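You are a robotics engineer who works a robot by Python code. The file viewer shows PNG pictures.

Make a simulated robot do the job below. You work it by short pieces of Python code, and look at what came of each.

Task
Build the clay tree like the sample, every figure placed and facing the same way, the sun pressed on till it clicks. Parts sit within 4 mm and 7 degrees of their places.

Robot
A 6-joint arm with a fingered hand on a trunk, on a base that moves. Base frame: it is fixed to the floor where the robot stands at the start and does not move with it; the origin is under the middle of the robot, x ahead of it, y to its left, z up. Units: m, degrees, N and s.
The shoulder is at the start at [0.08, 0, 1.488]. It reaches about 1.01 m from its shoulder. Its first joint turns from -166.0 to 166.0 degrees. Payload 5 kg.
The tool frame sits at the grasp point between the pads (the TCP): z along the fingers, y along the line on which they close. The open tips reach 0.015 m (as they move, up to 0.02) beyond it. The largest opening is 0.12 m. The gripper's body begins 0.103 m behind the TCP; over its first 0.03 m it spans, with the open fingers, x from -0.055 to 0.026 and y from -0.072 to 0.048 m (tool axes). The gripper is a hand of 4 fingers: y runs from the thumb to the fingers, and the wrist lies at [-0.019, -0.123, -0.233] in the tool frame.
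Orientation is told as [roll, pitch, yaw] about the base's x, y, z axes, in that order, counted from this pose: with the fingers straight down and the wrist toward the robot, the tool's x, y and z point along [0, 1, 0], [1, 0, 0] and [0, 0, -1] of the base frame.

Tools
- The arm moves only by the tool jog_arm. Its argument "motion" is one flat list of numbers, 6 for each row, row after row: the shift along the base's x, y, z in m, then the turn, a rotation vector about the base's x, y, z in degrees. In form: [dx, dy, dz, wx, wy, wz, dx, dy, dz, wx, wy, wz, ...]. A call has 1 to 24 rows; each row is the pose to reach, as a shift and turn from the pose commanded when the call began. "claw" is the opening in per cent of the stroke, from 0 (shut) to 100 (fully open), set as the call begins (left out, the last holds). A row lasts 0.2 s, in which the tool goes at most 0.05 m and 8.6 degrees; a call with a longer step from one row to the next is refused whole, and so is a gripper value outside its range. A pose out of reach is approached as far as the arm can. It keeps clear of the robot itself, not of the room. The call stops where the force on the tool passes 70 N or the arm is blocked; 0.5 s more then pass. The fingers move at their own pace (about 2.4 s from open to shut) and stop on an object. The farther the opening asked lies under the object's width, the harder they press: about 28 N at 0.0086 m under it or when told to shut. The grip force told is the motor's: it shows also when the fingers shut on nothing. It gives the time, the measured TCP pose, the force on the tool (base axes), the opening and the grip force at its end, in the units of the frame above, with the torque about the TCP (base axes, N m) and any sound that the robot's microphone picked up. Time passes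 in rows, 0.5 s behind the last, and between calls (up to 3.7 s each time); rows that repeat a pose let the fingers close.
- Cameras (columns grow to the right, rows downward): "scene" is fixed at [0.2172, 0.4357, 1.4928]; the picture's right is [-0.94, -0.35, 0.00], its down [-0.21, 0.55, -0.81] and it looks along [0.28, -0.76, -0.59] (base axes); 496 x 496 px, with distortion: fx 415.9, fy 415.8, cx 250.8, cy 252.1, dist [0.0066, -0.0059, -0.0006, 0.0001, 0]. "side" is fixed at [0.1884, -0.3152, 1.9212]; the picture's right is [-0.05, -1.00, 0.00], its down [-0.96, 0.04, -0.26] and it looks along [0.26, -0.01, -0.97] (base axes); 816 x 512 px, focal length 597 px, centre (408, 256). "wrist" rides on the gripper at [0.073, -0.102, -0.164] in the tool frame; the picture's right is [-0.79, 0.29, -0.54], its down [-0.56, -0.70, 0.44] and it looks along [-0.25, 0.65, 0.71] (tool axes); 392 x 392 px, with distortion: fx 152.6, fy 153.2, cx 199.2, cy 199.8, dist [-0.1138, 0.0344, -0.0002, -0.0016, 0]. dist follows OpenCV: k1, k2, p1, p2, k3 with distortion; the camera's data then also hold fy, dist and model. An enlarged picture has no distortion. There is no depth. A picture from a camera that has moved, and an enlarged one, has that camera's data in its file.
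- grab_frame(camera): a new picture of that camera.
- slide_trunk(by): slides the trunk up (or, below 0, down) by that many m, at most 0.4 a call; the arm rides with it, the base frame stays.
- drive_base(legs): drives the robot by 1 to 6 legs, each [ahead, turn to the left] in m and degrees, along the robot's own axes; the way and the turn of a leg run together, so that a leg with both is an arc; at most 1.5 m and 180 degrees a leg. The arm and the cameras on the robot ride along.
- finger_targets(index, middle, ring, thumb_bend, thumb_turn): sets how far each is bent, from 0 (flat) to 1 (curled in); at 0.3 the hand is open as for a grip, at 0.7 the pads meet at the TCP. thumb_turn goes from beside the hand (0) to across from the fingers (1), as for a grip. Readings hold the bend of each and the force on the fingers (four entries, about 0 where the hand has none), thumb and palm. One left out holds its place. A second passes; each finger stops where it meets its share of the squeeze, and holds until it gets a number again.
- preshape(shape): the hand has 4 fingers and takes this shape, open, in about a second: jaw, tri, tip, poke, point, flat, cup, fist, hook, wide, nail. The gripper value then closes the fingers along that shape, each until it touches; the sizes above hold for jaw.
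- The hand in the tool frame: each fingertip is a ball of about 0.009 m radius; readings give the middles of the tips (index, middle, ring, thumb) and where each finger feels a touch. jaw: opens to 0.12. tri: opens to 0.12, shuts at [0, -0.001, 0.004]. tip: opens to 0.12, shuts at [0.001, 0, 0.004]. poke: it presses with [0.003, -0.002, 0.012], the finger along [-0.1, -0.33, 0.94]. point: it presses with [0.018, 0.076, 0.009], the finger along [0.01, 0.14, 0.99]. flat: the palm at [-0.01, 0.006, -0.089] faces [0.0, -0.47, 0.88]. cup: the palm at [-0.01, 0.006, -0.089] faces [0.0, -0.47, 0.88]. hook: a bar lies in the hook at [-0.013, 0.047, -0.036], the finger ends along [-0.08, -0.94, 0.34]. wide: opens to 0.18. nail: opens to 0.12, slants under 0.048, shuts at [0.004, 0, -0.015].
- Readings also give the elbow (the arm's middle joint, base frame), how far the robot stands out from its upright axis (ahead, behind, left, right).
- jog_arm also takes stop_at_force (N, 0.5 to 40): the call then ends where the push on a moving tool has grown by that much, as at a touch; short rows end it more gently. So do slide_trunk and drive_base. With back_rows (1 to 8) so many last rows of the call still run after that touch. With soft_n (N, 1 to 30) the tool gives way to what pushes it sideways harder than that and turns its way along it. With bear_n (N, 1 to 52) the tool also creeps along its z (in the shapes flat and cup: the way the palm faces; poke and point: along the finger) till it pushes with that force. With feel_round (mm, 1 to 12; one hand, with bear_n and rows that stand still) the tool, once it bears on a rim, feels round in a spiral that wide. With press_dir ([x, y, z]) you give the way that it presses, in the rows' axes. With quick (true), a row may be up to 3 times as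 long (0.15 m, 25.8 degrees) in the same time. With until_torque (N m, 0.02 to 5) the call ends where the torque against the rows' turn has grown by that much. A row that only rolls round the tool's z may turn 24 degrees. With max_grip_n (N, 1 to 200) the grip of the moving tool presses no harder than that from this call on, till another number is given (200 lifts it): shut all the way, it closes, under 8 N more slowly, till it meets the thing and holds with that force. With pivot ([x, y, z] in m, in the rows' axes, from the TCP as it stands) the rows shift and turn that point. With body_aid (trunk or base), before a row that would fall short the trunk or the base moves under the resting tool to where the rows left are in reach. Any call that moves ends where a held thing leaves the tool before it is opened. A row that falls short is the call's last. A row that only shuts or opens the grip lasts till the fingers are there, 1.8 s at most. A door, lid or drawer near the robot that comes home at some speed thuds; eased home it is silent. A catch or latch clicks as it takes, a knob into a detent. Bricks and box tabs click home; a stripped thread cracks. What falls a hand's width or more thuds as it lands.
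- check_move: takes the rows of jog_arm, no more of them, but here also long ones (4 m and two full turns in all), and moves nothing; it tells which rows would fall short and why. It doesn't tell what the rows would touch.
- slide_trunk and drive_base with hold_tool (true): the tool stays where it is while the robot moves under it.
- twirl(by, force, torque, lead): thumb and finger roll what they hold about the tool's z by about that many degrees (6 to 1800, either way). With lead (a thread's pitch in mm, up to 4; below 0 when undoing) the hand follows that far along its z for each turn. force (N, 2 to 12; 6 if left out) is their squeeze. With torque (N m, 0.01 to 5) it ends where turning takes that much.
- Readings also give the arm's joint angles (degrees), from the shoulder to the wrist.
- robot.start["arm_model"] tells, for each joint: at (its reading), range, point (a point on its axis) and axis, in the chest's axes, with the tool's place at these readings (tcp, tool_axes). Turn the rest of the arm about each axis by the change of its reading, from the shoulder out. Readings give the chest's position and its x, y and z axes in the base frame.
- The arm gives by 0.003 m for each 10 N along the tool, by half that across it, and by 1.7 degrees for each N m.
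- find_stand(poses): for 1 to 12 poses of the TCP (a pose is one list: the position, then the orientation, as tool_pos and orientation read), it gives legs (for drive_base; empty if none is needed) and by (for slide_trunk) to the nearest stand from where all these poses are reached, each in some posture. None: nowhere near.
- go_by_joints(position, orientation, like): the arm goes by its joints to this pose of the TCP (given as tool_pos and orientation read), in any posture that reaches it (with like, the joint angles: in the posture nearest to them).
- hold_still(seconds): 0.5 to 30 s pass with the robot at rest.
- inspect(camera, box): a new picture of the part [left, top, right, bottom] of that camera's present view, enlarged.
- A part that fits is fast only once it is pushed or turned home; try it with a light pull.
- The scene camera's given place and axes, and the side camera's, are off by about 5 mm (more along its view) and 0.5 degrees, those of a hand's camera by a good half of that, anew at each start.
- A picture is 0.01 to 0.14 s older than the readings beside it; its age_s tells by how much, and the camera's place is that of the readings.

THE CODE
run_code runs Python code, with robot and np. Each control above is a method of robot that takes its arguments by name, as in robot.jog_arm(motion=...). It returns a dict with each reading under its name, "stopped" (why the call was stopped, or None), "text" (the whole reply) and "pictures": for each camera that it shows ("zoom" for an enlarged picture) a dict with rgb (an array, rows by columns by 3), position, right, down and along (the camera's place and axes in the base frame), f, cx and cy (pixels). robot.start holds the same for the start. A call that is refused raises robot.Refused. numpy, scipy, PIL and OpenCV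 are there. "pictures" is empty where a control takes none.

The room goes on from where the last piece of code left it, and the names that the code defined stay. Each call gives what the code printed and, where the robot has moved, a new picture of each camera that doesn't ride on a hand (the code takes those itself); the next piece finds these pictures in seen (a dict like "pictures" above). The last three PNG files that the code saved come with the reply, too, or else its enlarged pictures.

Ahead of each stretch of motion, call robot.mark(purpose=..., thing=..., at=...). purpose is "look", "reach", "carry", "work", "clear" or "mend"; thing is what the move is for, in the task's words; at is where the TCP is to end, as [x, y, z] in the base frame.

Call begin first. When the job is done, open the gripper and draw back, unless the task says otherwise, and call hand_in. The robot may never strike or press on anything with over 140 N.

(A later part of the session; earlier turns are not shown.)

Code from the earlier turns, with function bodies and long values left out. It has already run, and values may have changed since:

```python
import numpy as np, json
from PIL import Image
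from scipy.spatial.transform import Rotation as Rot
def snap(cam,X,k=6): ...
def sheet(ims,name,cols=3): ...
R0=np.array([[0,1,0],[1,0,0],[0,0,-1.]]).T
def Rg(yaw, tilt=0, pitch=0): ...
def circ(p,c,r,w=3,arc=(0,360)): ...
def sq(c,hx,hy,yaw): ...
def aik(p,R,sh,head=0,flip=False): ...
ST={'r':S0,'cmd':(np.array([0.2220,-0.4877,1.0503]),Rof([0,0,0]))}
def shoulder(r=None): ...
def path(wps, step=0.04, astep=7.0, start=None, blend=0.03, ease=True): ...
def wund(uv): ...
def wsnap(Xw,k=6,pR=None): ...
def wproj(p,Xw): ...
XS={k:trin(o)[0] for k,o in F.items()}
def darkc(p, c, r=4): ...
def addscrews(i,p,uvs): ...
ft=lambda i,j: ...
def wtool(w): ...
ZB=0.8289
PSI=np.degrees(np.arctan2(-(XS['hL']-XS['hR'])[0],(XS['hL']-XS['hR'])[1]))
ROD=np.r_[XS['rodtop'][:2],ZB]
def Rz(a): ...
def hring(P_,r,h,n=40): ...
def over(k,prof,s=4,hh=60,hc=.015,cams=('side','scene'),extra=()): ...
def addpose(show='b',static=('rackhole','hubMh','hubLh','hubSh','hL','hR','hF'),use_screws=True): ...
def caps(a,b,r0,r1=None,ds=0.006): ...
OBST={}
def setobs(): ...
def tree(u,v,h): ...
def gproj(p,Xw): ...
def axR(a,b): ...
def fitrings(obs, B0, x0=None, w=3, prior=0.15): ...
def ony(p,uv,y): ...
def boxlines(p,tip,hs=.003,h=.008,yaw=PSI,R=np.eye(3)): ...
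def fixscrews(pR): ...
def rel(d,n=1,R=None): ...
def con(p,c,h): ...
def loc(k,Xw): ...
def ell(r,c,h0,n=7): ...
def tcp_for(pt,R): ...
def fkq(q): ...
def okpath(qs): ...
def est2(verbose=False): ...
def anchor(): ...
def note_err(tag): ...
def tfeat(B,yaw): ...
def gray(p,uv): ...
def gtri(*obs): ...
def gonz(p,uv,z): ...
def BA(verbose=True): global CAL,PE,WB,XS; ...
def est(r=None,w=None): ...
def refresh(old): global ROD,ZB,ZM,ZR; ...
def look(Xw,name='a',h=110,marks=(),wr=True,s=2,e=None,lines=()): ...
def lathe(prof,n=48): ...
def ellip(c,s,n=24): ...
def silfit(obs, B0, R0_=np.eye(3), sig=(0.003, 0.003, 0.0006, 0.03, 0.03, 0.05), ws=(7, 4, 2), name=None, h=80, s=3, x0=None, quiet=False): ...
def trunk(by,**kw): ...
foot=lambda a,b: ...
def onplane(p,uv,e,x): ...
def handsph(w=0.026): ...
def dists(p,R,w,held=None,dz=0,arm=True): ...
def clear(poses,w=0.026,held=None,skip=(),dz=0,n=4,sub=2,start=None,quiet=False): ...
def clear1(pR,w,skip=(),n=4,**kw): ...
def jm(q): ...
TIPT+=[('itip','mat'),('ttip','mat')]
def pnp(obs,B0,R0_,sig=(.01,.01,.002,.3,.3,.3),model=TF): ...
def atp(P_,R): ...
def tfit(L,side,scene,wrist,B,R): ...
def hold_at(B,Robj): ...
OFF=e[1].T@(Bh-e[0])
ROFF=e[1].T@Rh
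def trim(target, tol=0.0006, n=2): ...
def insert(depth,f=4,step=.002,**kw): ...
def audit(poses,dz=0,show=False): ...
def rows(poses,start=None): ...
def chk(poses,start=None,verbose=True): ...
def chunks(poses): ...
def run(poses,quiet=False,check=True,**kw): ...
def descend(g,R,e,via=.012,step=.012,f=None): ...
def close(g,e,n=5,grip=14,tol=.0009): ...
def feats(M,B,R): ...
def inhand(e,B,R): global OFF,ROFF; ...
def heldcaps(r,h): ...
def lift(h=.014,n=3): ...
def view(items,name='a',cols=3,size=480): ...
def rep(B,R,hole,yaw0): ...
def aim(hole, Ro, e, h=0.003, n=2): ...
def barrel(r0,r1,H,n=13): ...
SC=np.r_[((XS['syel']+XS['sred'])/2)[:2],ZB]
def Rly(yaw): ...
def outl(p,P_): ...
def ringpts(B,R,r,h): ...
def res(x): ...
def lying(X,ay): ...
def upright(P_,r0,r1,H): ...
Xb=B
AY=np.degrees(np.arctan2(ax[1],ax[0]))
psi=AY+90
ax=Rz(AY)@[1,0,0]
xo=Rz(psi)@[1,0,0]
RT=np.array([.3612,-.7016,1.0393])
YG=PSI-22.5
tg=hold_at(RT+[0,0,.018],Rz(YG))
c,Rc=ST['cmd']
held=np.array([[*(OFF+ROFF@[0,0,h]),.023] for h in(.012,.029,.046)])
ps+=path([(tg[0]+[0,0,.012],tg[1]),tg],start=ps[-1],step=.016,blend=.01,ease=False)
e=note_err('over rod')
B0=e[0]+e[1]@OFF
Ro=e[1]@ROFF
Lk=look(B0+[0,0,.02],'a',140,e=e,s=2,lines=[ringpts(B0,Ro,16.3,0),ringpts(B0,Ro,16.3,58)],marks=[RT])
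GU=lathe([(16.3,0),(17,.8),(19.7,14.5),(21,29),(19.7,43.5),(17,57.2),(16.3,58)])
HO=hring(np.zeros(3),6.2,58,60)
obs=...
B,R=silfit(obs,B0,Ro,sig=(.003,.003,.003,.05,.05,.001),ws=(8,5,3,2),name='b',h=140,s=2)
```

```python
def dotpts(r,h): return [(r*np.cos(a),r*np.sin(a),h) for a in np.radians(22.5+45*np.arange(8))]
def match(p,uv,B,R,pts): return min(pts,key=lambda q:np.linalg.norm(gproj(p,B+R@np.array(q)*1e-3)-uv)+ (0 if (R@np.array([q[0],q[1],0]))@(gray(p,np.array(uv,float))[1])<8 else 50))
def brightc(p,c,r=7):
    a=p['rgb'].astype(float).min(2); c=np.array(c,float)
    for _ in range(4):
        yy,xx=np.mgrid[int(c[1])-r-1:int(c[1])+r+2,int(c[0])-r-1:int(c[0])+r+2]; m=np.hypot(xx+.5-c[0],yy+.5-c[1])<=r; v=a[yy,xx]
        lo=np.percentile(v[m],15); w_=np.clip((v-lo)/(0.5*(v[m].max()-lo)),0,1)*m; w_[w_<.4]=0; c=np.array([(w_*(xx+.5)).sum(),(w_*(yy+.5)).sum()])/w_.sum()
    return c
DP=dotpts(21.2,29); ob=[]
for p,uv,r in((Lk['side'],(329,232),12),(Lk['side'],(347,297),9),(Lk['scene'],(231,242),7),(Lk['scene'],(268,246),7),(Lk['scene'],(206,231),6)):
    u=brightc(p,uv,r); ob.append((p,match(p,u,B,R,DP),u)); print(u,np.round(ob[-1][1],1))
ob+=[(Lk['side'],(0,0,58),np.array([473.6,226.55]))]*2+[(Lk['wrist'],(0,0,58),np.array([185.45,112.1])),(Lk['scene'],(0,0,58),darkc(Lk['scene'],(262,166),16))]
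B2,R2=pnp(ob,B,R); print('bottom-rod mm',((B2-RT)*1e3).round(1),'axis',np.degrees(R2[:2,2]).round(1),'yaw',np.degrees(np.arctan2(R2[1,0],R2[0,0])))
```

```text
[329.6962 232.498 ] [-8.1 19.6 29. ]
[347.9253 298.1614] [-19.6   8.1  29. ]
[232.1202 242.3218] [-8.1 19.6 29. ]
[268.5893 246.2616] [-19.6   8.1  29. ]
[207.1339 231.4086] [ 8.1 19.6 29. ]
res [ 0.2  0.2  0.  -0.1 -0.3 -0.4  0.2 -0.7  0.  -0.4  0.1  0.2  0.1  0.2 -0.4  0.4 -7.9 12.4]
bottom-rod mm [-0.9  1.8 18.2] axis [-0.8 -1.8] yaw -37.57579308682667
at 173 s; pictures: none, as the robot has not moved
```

```python
B=(B+B2)/2; R=Rot.from_matrix([R,R2]).mean().as_matrix(); inhand(e,B,R)
def goto(tg,e,step=.008,tol=.0005):
    ST['cmd']=e; run(path([tg],step=step,astep=4,ease=False),quiet=True)
    e=est2(); d=tg[0]-e[0]; print('aim err mm',(-d*1e3).round(1),'deg',np.degrees(Rot.from_matrix(e[1]@tg[1].T).as_rotvec()).round(1))
    if np.hypot(*d[:2])>tol: run(rel([.85*d[0],.85*d[1],0]),quiet=True,check=False); e=est2(); print('after trim',((e[0]-tg[0])*1e3).round(1))
    return e
e=goto(hold_at(RT+[0,0,.003],Rz(YG)),e)
def beadfit(e,GU,HO,H,name='b',arcs=None):
    B0=e[0]+e[1]@OFF; Ro=e[1]@ROFF; Lk=look(B0+[0,0,H*.4],'a',140,e=e,s=2)
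    obs=[(Lk['scene'],GU,[(30,75),(105,150),(165,185)]),(Lk['scene'],HO,[(0,360)]),(Lk['side'],GU,[(150,255)]),(Lk['side'],HO,[(0,360)]),(Lk['wrist'],HO,[(0,360)])]
    B,R=silfit(obs,B0,Ro,sig=(.002,.002,.002,.015,.015,.001),ws=(6,3,2),name=name,h=140,s=2)
    print('bottom-rod mm',((B-RT)*1e3).round(1),'axis',np.degrees(R[:2,2]).round(1)); return B,R,Lk
B,R,Lk=beadfit(e,GU,HO,.058)
```

```text
aim err mm [ 0.7  0.1 -0.9] deg [-0.1  0.3 -0.1]
after trim [ 1.   0.2 -0.6]
shift mm [ 0.65 -0.17 -0.35] rot [ 0.2 -0.4 -0. ] res [-0.4, 0.4, -0.1, 0.6, 0.7]
bottom-rod mm [ 1.4 -0.   2. ] axis [-0.1 -0. ]
at 174 s; pictures: scene, side, a.png, b.png
```

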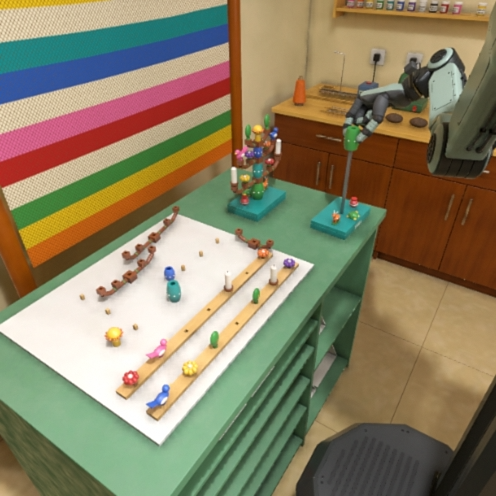

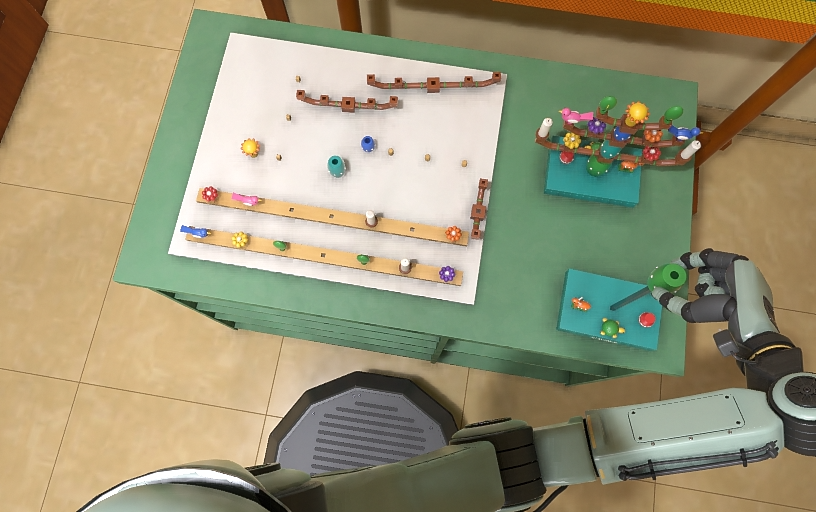

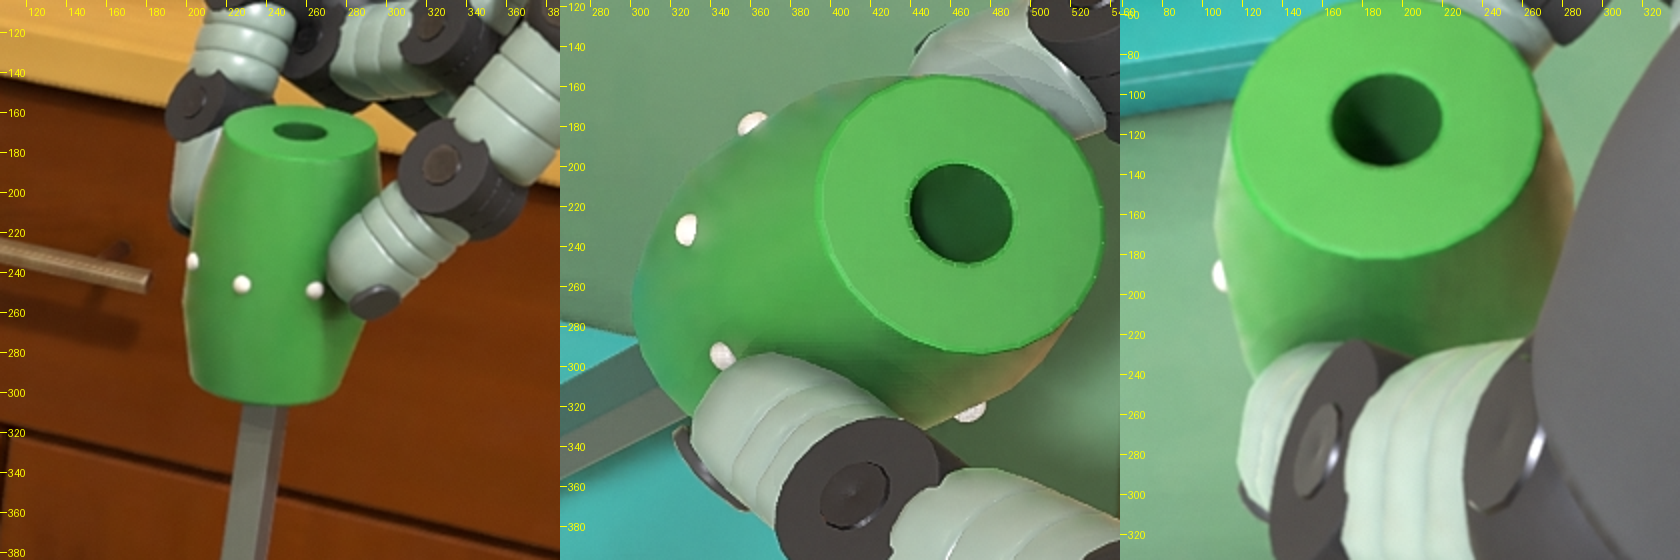

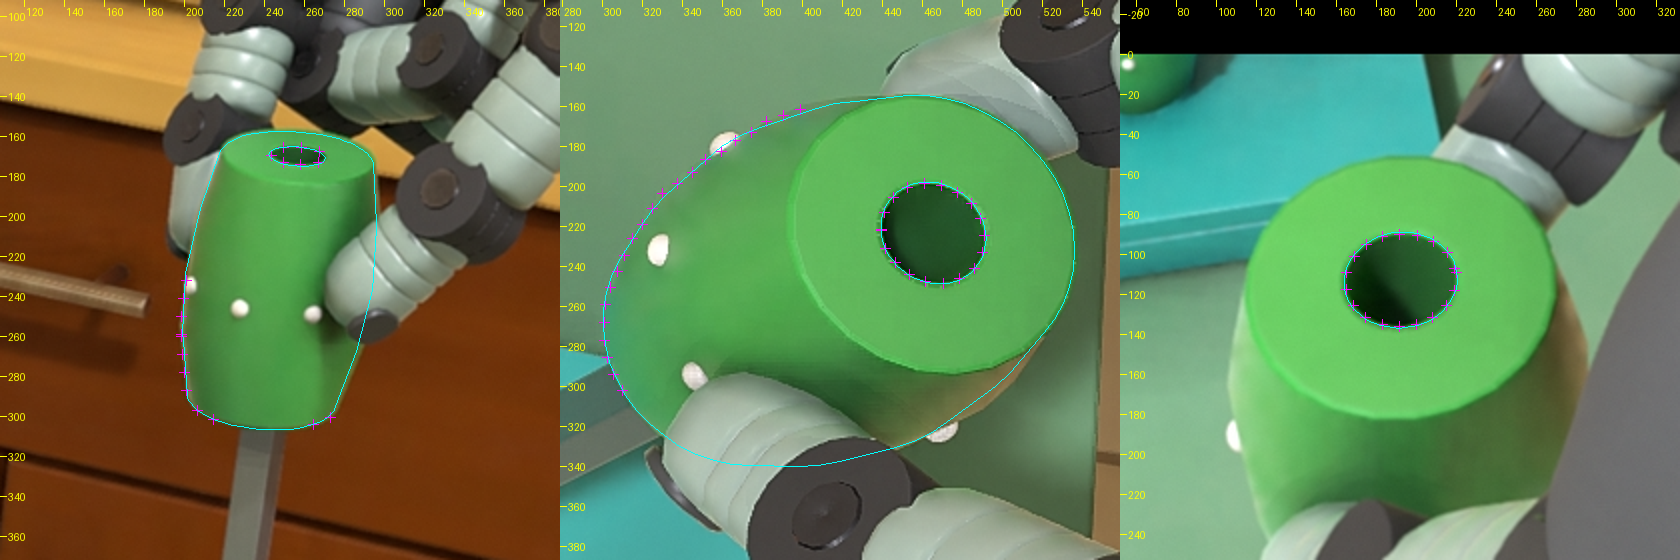

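```python
inhand(e,B,R)
run(rel([-.0013,0,0]),quiet=True,check=False); e=est2(); print('bottom-rod',((e[0]+e[1]@OFF-RT)*1e3).round(1))
r=trunk(-.02,stop_at_force=2.5); e=est2(); print('bottom-rod',((e[0]+e[1]@OFF-RT)*1e3).round(1))
B,R,Lk=beadfit(e,GU,HO,.058)
```

```text
bottom-rod [-0.1 -0.   1.9]
t 176.4 stop None p [ 0.3591 -0.7044  1.0601] o [35.7, -0.1, -38.5] p-cmd mm [ 0.8  0.7 -0.7] F [-0.6, -0.9, -1.0] w 0.0319 g 13.5 q [71.0, 25.8, 0.0, 83.6, 49.3, -96.2, -19.7] chest [0.0155, -0.1908, 1.5103]
    ['touch: [[0.0012, 0.0191, 0.0055], -, -, [0.0011, -0.0198, 0.0033]]']
bottom-rod [ -0.1  -0.2 -18.4]
shift mm [0.11 0.04 0.06] rot [-0.  -0.1 -0. ] res [-0.4, 0.6, 0.0, 0.6, 0.6]
bottom-rod mm [  0.   -0.1 -18.4] axis [-0.2  0. ]
at 176 s; pictures: scene, side, a.png, b.png
```

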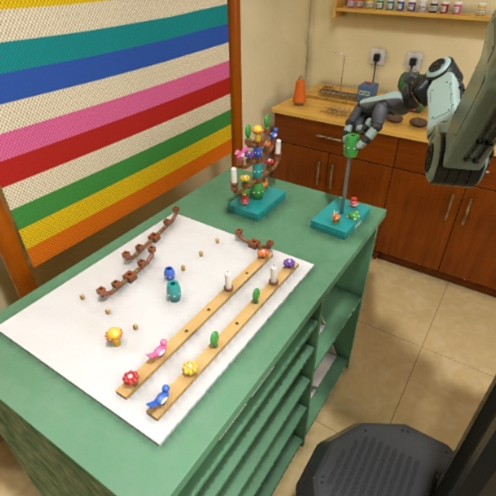

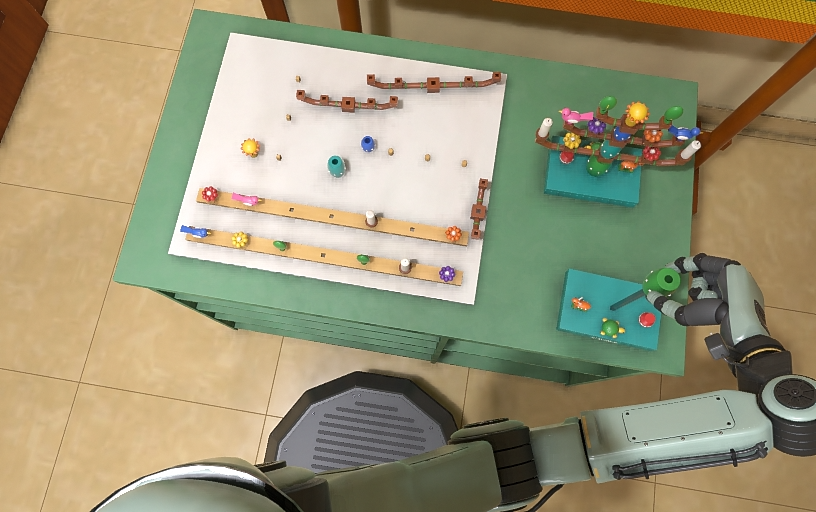

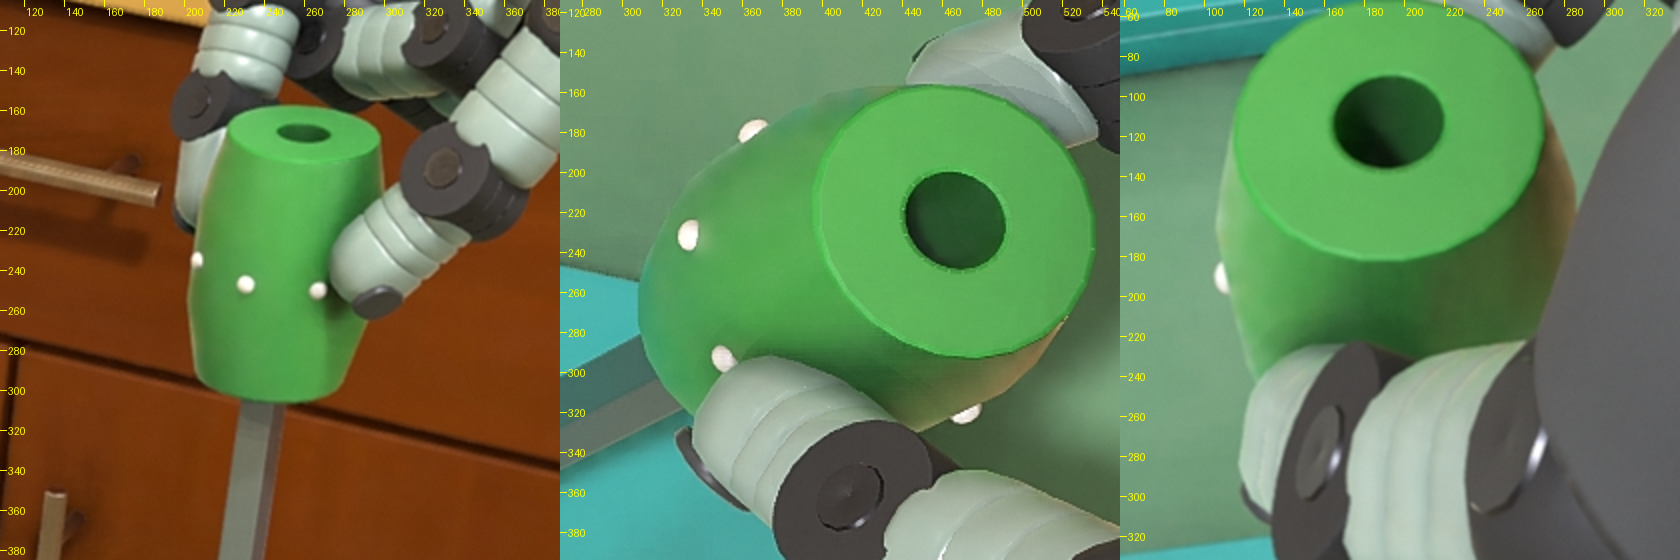

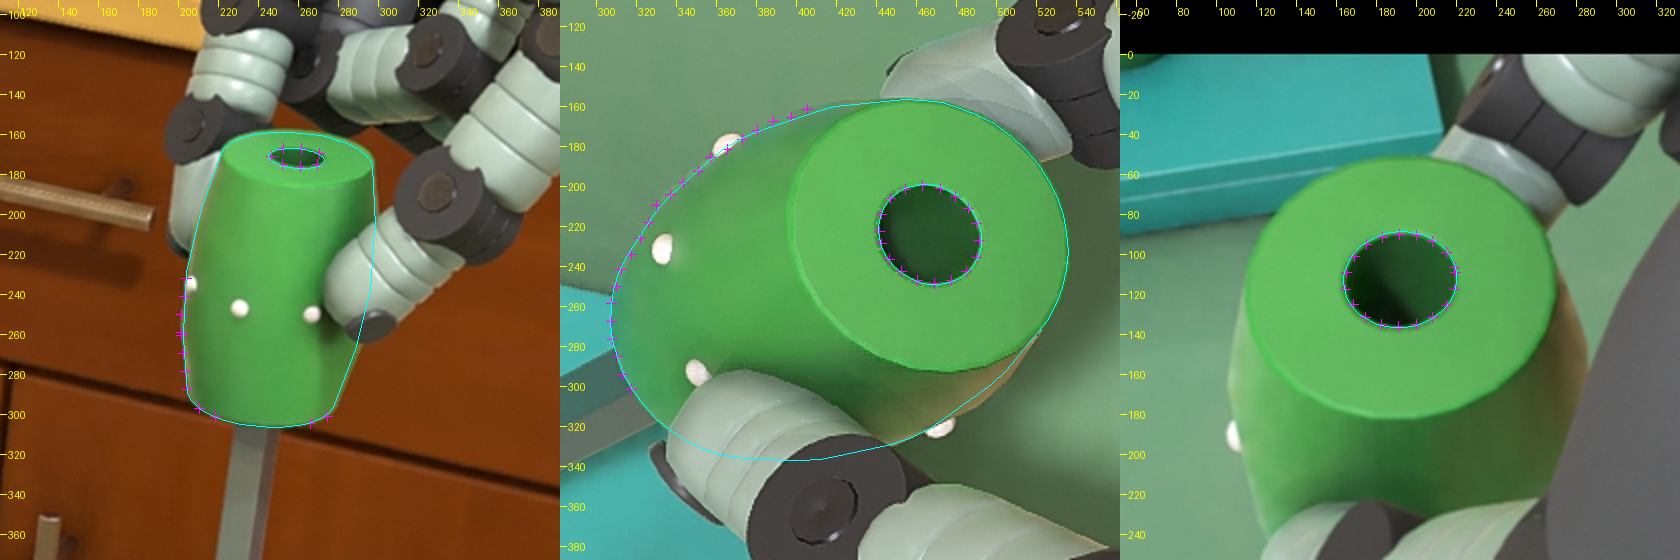

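```python
inhand(e,B,R); dz=B[2]-ZB
low=(e[0]-[0,0,dz],e[1]); clear1(low,.05,dz=-dz,n=6)
r=trunk(-(dz+.0015),stop_at_force=4); e=est2(); print('bottom-base',((e[0]+e[1]@OFF-ROD)*1e3).round(1))
Lk=look(tree(0,0,.025),'a',140,e=e,s=2,lines=[hring(ROD,16.5,0),hring(ROD,16.5,58)])
```

```text
clearance [('ttip-turtleP', 8, 0), ('curl-potP', 13, 0), ('ttip-rod', 19, 0), ('curl-rod', 20, 0), ('itip-rod', 20, 0), ('thumb-turtleP', 22, 0)]
t 188.9 stop None p [ 0.3592 -0.704   0.8668] o [35.7, 0.0, -38.5] p-cmd mm [ 0.9  1.1 -1.8] F [0.2, -0.5, -0.8] w 0.0326 g 14.1 q [71.0, 25.8, 0.0, 83.7, 49.3, -96.4, -19.6] chest [0.0156, -0.1906, 1.3188]
    ['touch: [[0.0013, 0.0176, 0.0054], -, -, [0.0011, -0.0206, 0.003]]']
bottom-base [-0.3  0.2 -0.3]
at 189 s; pictures: scene, side, a.png
```

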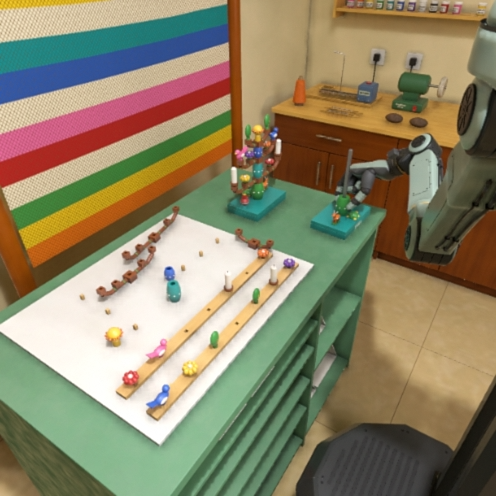

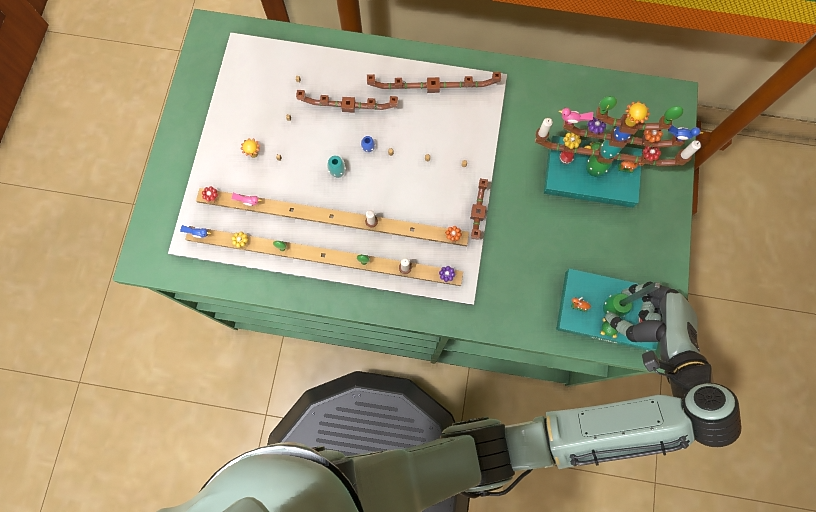

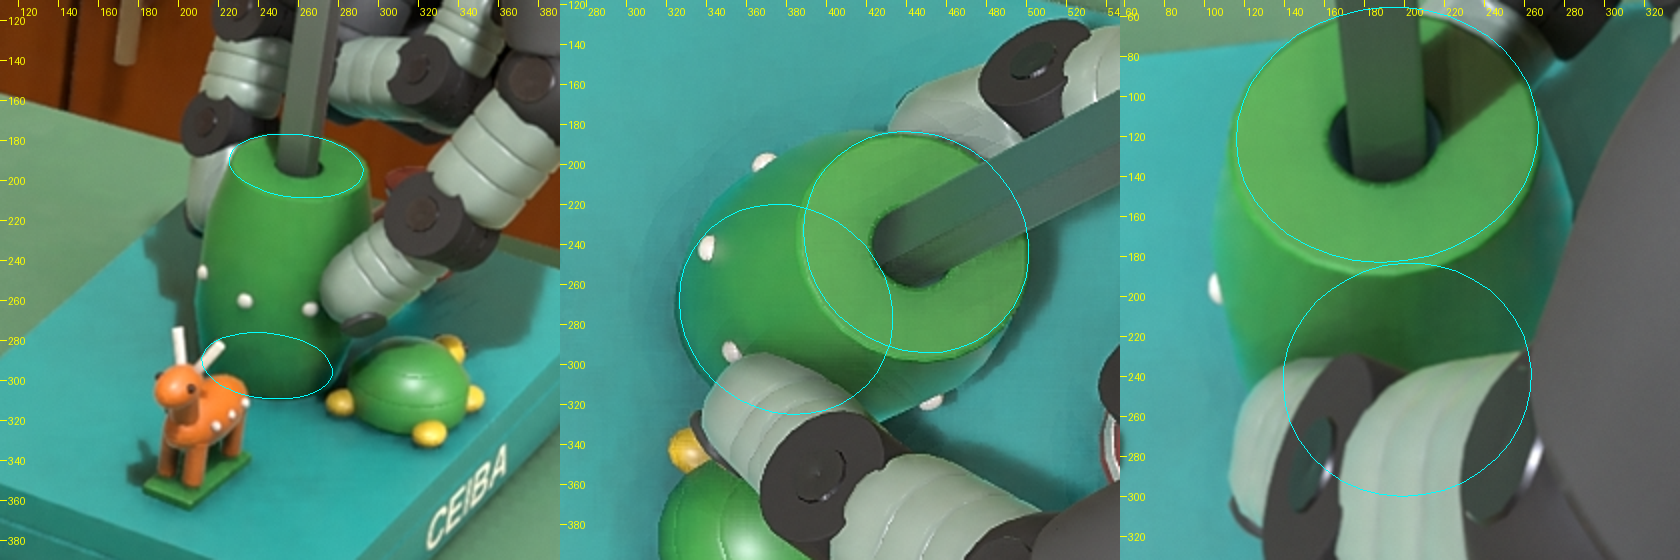

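```python
OBST['greenP']=upright(ROD,.017,.021,.058)
pa=snap('side',XS['hubLh'],4); pb=snap('scene',XS['hubLh'],4); pc=snap('scene',SC+[0,0,.11],3)
Image.fromarray(pa['rgb']).resize((1224,768),Image.BICUBIC).save('a.png')
sheet([Image.fromarray(pb['rgb']).resize((900,900),Image.BICUBIC),Image.fromarray(pc['rgb']).resize((900,900),Image.BICUBIC)],'b',2)
print(TIPT if np.size(TIPT)<200 else np.shape(TIPT))
```

```text
[('itip', 'table'), ('ttip', 'table'), ('itip', 'mat'), ('ttip', 'mat')]
at 189 s; pictures: a.png, b.png
```

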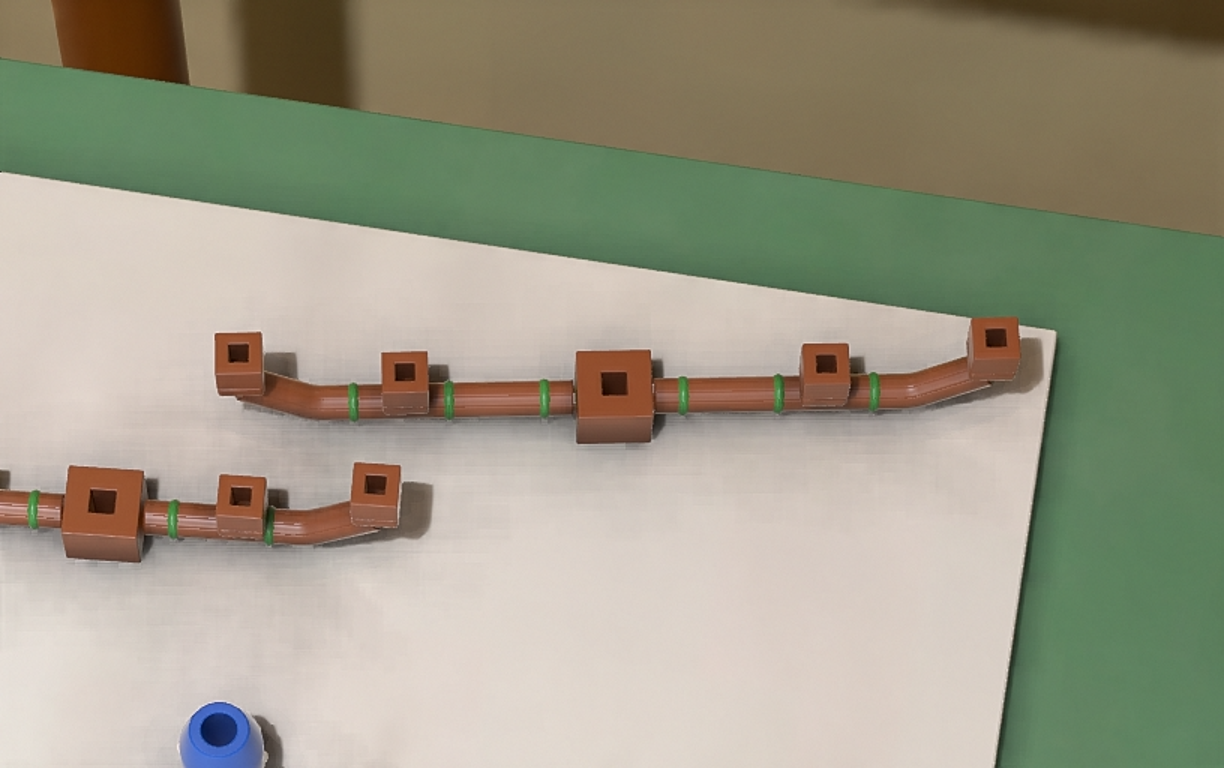

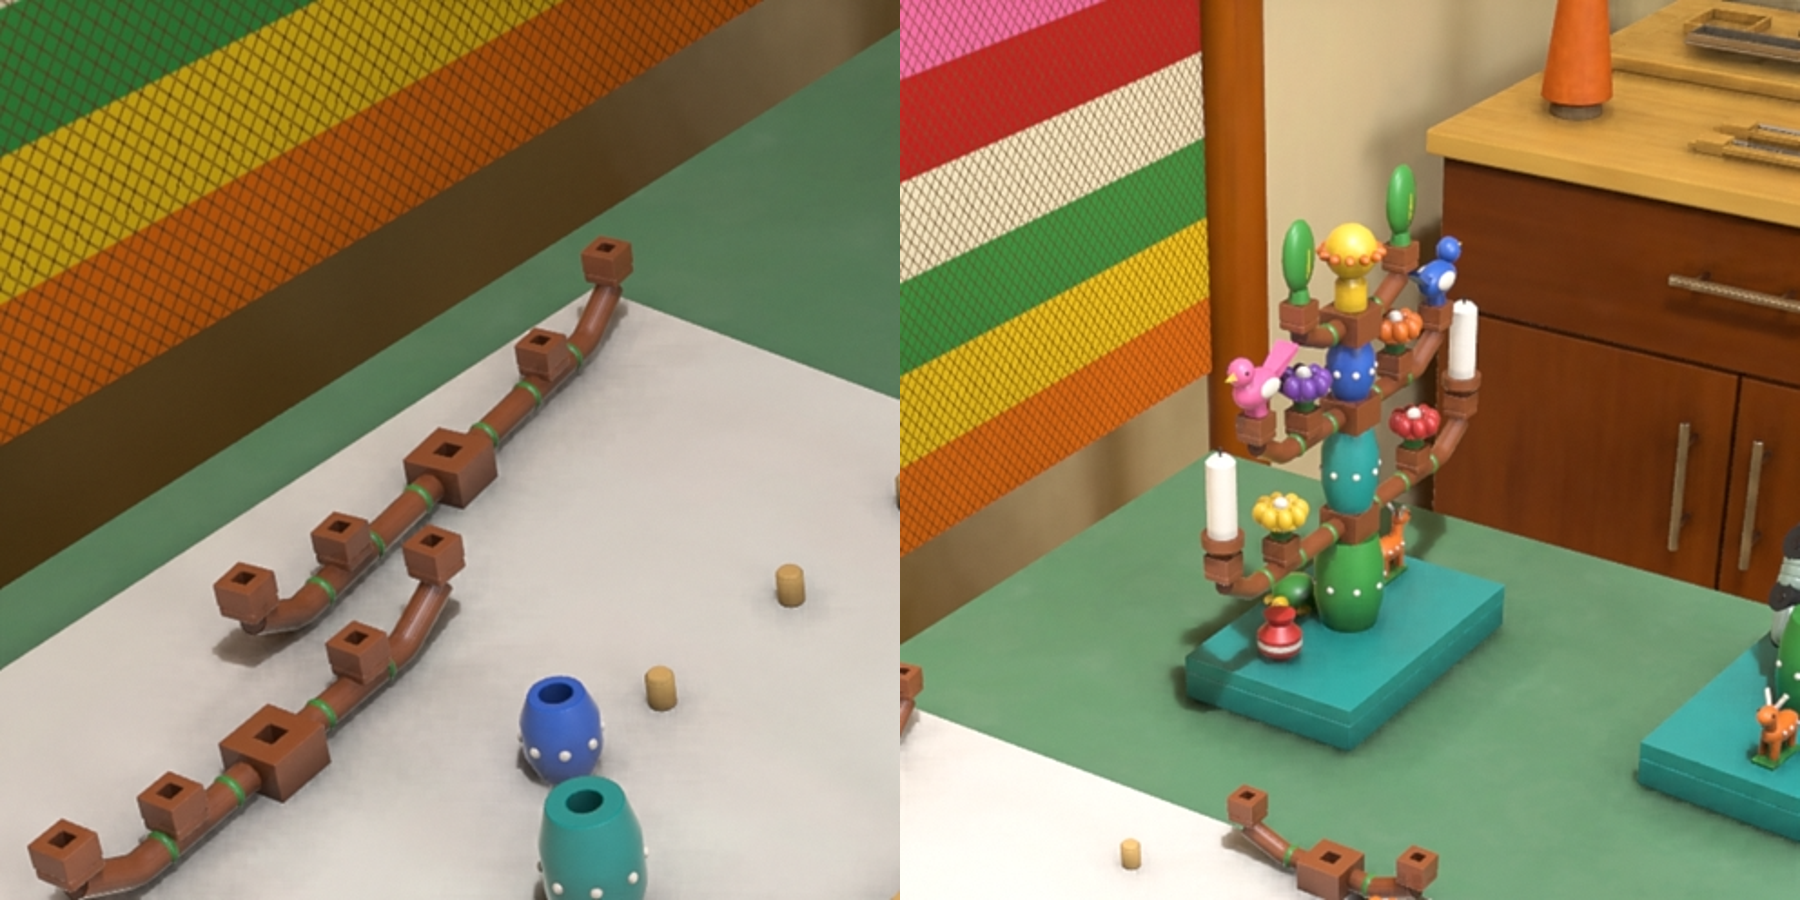

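```python
BR={'L':[(72,10),(128,24)],'M':[(48,10),(94,24)],'S':[(52,20)]}
def blocksph(c,hx,hz):  # top centre c (mm)
    o=[[c[0]+a*(hx-2),c[1]+b*(hx-2),c[2]-2-z,2.3] for a in(-1,0,1) for b in(-1,0,1) for z in(0,hz/2-2,hz-4)]; return o
def brsph(k,hub=True):
    S=BR[k]; uo,ho=S[-1]; o=blocksph((0,0,0),12.75,18) if hub else []
    for s in(-1,1):
        kn=uo-28 if k!='S' else 27
        o+=list(caps((0,s*19e-3,-9e-3),(0,s*kn*1e-3,-9e-3),.0065)*1e3)+list(caps((0,s*kn*1e-3,-9e-3),(0,s*uo*1e-3,(ho-18)*1e-3),.0065)*1e3)
        for u,h in S: o+=blocksph((0,s*u,h),8,13)
    return np.array(o,float)*1e-3
def place(S,B,R): return np.c_[B+S[:,:3]@R.T,S[:,3]]
BY={'L':-1.1,'M':-6.7,'S':-102.1}; HUB={k:XS['hub'+k+'h'].copy() for k in 'LMS'}
for k in 'LMS': OBST[k]=place(brsph(k),HUB[k],Rz(BY[k]))
def clr(pR,w,n=5,**kw): return [(a[0][0]+'-'+a[0][1],round(a[1][0]*1e3,1)) for a in clear([pR],w,sub=1,start=pR,quiet=True,n=n,**kw)]
sh,hd=shoulder()
for k in 'LMS':
  OBST['tmp']=place(brsph(k,False),HUB[k],Rz(BY[k])); OBST['trod']=caps(HUB[k],HUB[k]+[0,0,{'L':.135,'M':.067,'S':.014}[k]],.0057)
  for tilt in(15,20,23,26):
    R=Rg(BY[k],tilt); g=tcp_for(HUB[k]-[0,0,.0055],R)
    zs=[z for z in np.arange(1.2,1.56,.01) if jm(aik(g,R,[*sh[:2],z],hd))>8]
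    print(k,tilt,clr((g,R),.036,skip=(k,'table')),(round(min(zs),2),round(max(zs),2)) if zs else None)
del OBST['tmp'],OBST['trod']
```

```text
L 15 [('palm-trod', np.float64(-3.0)), ('itip-mat', np.float64(2.9)), ('ttip-mat', np.float64(3.5)), ('curl-trod', np.float64(6.5)), ('thumb-trod', np.float64(11.4))] (np.float64(1.2), np.float64(1.35))
L 20 [('itip-mat', np.float64(2.9)), ('ttip-mat', np.float64(3.5)), ('palm-trod', np.float64(7.1)), ('curl-trod', np.float64(9.6)), ('ttip-trod', np.float64(12.2))] (np.float64(1.2), np.float64(1.33))
L 23 [('itip-mat', np.float64(3.0)), ('ttip-mat', np.float64(3.4)), ('curl-tmp', np.float64(9.1)), ('curl-trod', np.float64(11.4)), ('ttip-trod', np.float64(12.2))] (np.float64(1.2), np.float64(1.31))
L 26 [('itip-mat', np.float64(3.0)), ('ttip-mat', np.float64(3.4)), ('curl-tmp', np.float64(6.0)), ('ttip-trod', np.float64(12.3)), ('itip-trod', np.float64(12.8))] (np.float64(1.2), np.float64(1.29))
M 15 [('curl-L', np.float64(-1.2)), ('itip-mat', np.float64(3.0)), ('ttip-mat', np.float64(3.6)), ('curl-trod', np.float64(6.5)), ('curl-tmp', np.float64(11.2))] (np.float64(1.2), np.float64(1.51))
M 20 [('curl-L', np.float64(-4.2)), ('itip-mat', np.float64(3.0)), ('ttip-mat', np.float64(3.5)), ('curl-tmp', np.float64(7.0)), ('curl-trod', np.float64(9.6))] (np.float64(1.2), np.float64(1.5))
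M 23 [('curl-L', np.float64(-5.1)), ('itip-mat', np.float64(3.0)), ('ttip-mat', np.float64(3.5)), ('curl-tmp', np.float64(4.4)), ('curl-trod', np.float64(11.4))] (np.float64(1.2), np.float64(1.49))
M 26 [('curl-L', np.float64(-4.9)), ('curl-tmp', np.float64(1.5)), ('itip-mat', np.float64(3.0)), ('ttip-mat', np.float64(3.5)), ('ttip-trod', np.float64(12.3))] (np.float64(1.2), np.float64(1.48))
S 15 [('curl-tmp', np.float64(1.2)), ('ttip-mat', np.float64(3.5)), ('itip-mat', np.float64(5.7)), ('ttip-trod', np.float64(12.2)), ('curl-trod', np.float64(12.6))] (np.float64(1.25), np.float64(1.56))
S 20 [('curl-tmp', np.float64(-2.9)), ('ttip-mat', np.float64(3.5)), ('itip-mat', np.float64(5.7)), ('ttip-trod', np.float64(12.2)), ('itip-trod', np.float64(12.8))] (np.float64(1.22), np.float64(1.56))
S 23 [('curl-tmp', np.float64(-5.7)), ('ttip-mat', np.float64(3.5)), ('itip-mat', np.float64(5.8)), ('ttip-trod', np.float64(12.2)), ('itip-trod', np.float64(12.8))] (np.float64(1.2), np.float64(1.56))
S 26 [('curl-tmp', np.float64(-8.3)), ('ttip-mat', np.float64(3.4)), ('itip-mat', np.float64(5.8)), ('ttip-trod', np.float64(12.3)), ('itip-trod', np.float64(12.8))] (np.float64(1.2), np.float64(1.56))
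at 189 s; pictures: none, as the robot has not moved
```

```python
e=anchor(); c,Rc=ST['cmd']
RL=Rg(BY['L'],22); gL=tcp_for(HUB['L']-[0,0,.005],RL)
UPZ=.21; chest=ST['r']['chest position'][2]; DN=chest+UPZ-1.305
print('open',clr((c,Rc),.054,skip=('greenP',)))
s0=(c+[0,0,UPZ],Rc); top=(gL+[0,0,DN],RL)
ps=path([(s0[0]+[.04,.08,.015],Rg(-32,30)),(np.array([.54,-.42,1.09]),Rg(-15,22)),(top[0]+[-.1,.02,.01],RL),top],start=s0,step=.045)
clear(ps,.054,dz=UPZ,start=s0,n=6); audit(ps,dz=UPZ)
for f in(.25,.5,.75,1): print(clr((gL+[0,0,DN*(1-f)],RL),.045,dz=UPZ-DN*f,skip=('table',)))
print(OBST['sample'].shape,OBST['sample'][:,1].max(),OBST['sample'][:,2].max())
```

```text
open [('ttip-turtleP', np.float64(7.9)), ('curl-potP', np.float64(12.3)), ('curl-rod', np.float64(19.9)), ('itip-rod', np.float64(21.7)), ('ttip-rod', np.float64(21.8))]
clearance [('itip-rod', 39, 0), ('ttip-rod', 41, 0), ('curl-rod', 52, 1), ('index-rod', 54, 0), ('thumb-rod', 60, 0), ('itip-mat', 227, 15)]
rows 16 margin 14.7 at 2 qmin [  14.   11.   29.   32. -100.  -28.] qmax [ 69.  56. 114.  49. -60.  -9.] maxstep 18.0
[('arm-sample', np.float64(131.8)), ('itip-mat', np.float64(171.3)), ('ttip-mat', np.float64(171.8)), ('index-mat', np.float64(189.3)), ('thumb-mat', np.float64(189.9))]
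[('arm-sample', np.float64(93.3)), ('wrist-sample', np.float64(93.6)), ('itip-mat', np.float64(115.4)), ('ttip-mat', np.float64(115.9)), ('index-mat', np.float64(133.4))]
[('itip-L', np.float64(44.9)), ('ttip-L', np.float64(45.5)), ('itip-mat', np.float64(59.4)), ('ttip-mat', np.float64(59.9)), ('curl-L', np.float64(63.0))]
[('itip-mat', np.float64(3.5)), ('ttip-mat', np.float64(4.0)), ('ttip-L', np.float64(9.1)), ('itip-L', np.float64(9.5)), ('curl-L', np.float64(10.6))]
(87, 4) -0.5774985149367003 1.090321480073027
at 189 s; pictures: 701_zoom.png
```

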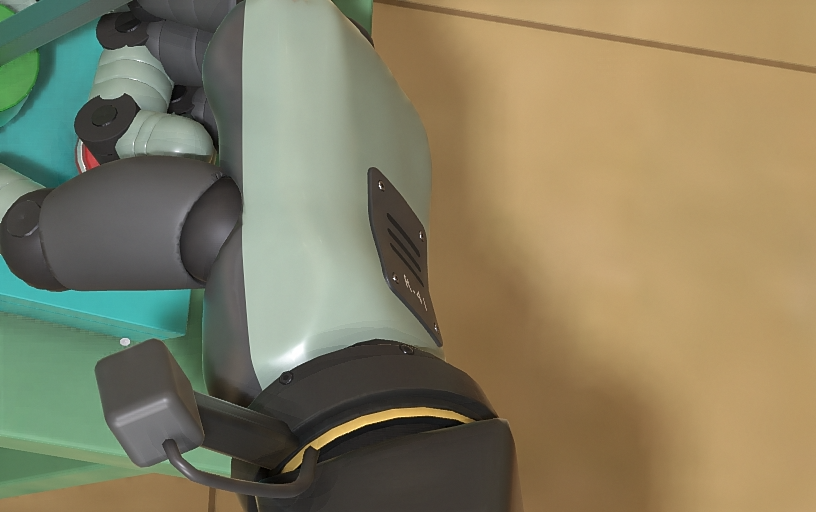

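```python
robot.mark(purpose='clear',thing='green bead',at=list(map(float,s0[0])))
run([(c,Rc)],claw=45,check=False); trunk(UPZ)
robot.mark(purpose='reach',thing='long branch',at=list(map(float,gL)))
ps=path([(s0[0]+[.04,.08,.015],Rg(-32,30)),(np.array([.54,-.42,1.09]),Rg(-15,22)),(top[0]+[-.1,.02,.01],RL)],step=.045,ease=False)
ps+=path([top],start=ps[-1],step=.028,ease=True)
run(ps,claw=40); trunk(-(DN-.025)); e=note_err('above L')
def brlines(k,B,R):
    o=[B+sq([0,0,0],.01275,.01275,0)@R.T,B+sq([0,0,0],.0045,.0045,0)@R.T]
    for u,h in BR[k]:
        for s in(-1,1): o+=[B+sq([0,s*u*1e-3,h*1e-3],.008,.008,0)@R.T]
    return [np.r_[a,a[:1]] for a in o]
Lk=look(HUB['L'],'a',140,e=e,s=2,lines=brlines('L',HUB['L'],Rz(BY['L'])),marks=[e[0]+e[1]@np.array(ST['r']['fingertips'][i]) for i in(0,3)])
```

```text
t 190.6 stop None p [ 0.3595 -0.7046  0.8665] o [35.7, -0.1, -38.5] p-cmd mm [ 0.1 -0.  -2.2] F [-0.3, 0.1, 0.0] w 0.0543 g 0.1 q [71.0, 25.8, 0.0, 83.5, 49.3, -96.2, -19.8] chest [0.0156, -0.1906, 1.3188]
    ['mean force: [-0.07, 0.22, 0.49]', "joints allow a turn about the tool's z of: [80.0, -60.0]"]
t 193.7 stop None p [ 0.358  -0.7054  1.0773] o [35.7, 0.0, -38.5] p-cmd mm [-1.4 -0.8 -1.4] F [0.4, 0.4, 0.1] w 0.0543 g 0.1 q [71.0, 25.8, 0.0, 83.7, 49.3, -96.4, -19.6] chest [0.0161, -0.1916, 1.5274]
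t 198.0 stop None p [ 0.846  -0.3977  1.0489] o [21.8, 0.1, -1.1] p-cmd mm [-0.2 -1.6 -0.8] F [0.3, 0.2, -0.4] w 0.0487 g 0.0 q [13.8, 55.8, 0.0, 28.5, 36.4, -60.0, -28.3] chest [0.0157, -0.1913, 1.5275]
    ["joints allow a turn about the tool's z of: [70.0, 0.0]"]
t 201.0 stop None p [ 0.845  -0.3973  0.85  ] o [21.8, 0.0, -1.1] p-cmd mm [-1.2 -1.2 -0.9] F [0.2, -0.5, -0.7] w 0.0487 g 0.1 q [13.8, 55.8, 0.0, 28.1, 36.5, -59.6, -28.6] chest [0.0168, -0.1912, 1.3311]
screw shift mm [ 0.1   0.97 -0.08]
above L est-cmd mm [ 0.5 -0.9 -1.2] deg [-0.25  0.05 -0.02]
at 201 s; pictures: scene, side, a.png
```

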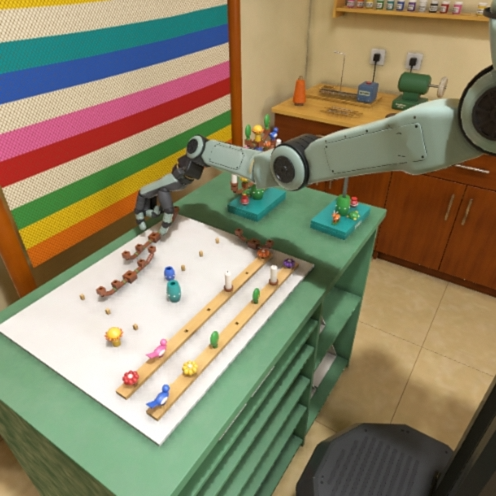

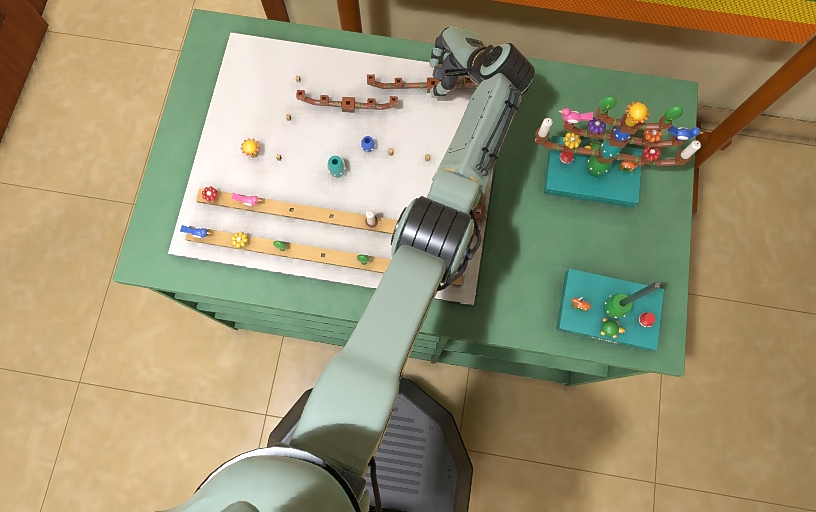

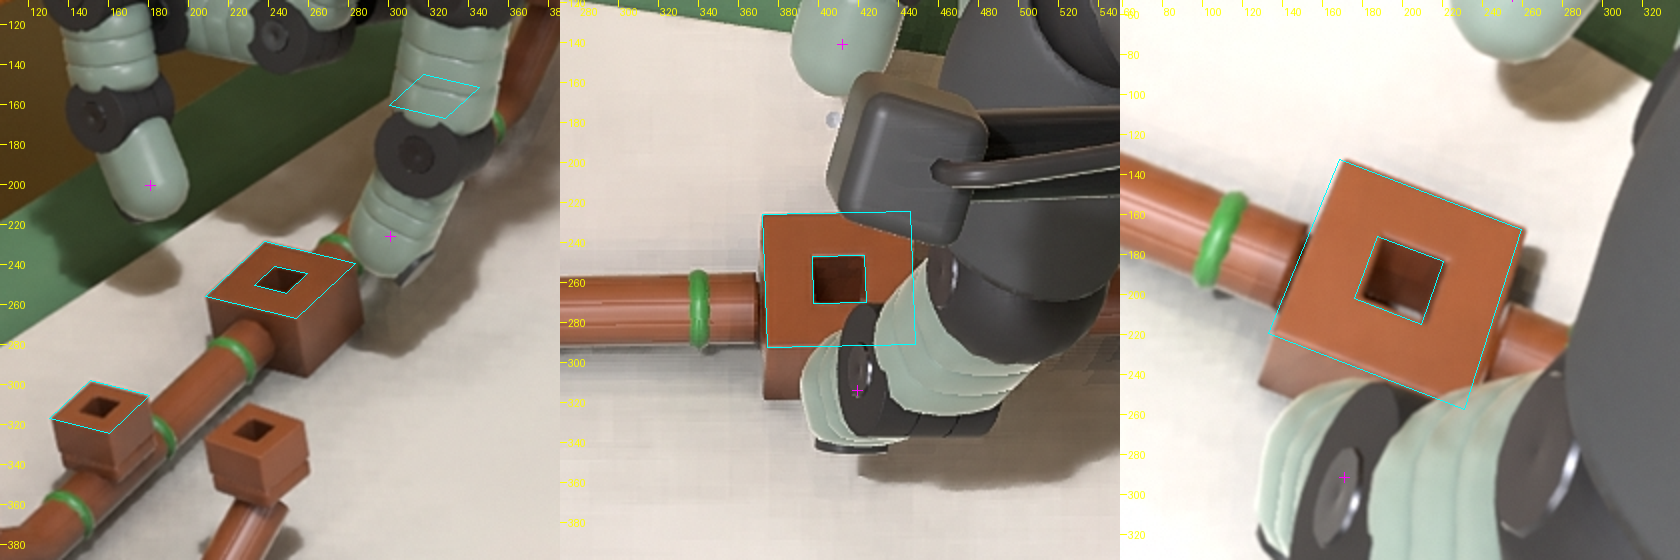

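```python
r=trunk(-(e[0][2]-gL[2]),stop_at_force=4); e=note_err('at hub'); print('to grasp',((gL-e[0])*1e3).round(1))
e=close(gL,e,n=6)
Lk=look(HUB['L'],'a',140,e=e,s=2,lines=brlines('L',HUB['L'],Rz(BY['L'])))
```

```text
t 203.1 stop None p [ 0.8448 -0.3964  0.8253] o [21.8, 0.1, -1.1] p-cmd mm [-1.4 -0.3 -1.9] F [1.1, 0.6, -0.4] w 0.0487 g 0.0 q [13.8, 55.6, 0.0, 28.6, 36.4, -59.9, -28.4] chest [0.0162, -0.1912, 1.3052]
screw shift mm [ 0.11  1.36 -0.13]
at hub est-cmd mm [ 0.1 -0.4 -2.2] deg [-0.24  0.13 -0.  ]
to grasp [-0.1  0.4  1. ]
t 205.9 stop None p [ 0.8451 -0.3964  0.8258] o [21.8, 0.1, -1.1] p-cmd mm [-1.  -0.6 -2.2] F [0.6, 0.3, -0.4] w 0.0229 g 13.7 q [13.8, 55.6, 0.0, 28.7, 36.4, -59.9, -28.3] chest [0.0164, -0.1912, 1.3053]
    ['mean force: [-0.15, 0.15, 0.28]', 'touch: [[0.002, 0.0117, 0.0038], -, -, [0.0004, -0.0141, 0.003]]', "joints allow a turn about the tool's z of: [70.0, 0.0]"]
[0.0016, 0.0174, 0.005] [0.0001, -0.0208, 0.0027] [11.7, 0.1, 0.1, 0.0, 11.7, 0.0]
at 206 s; pictures: scene, side, a.png
```

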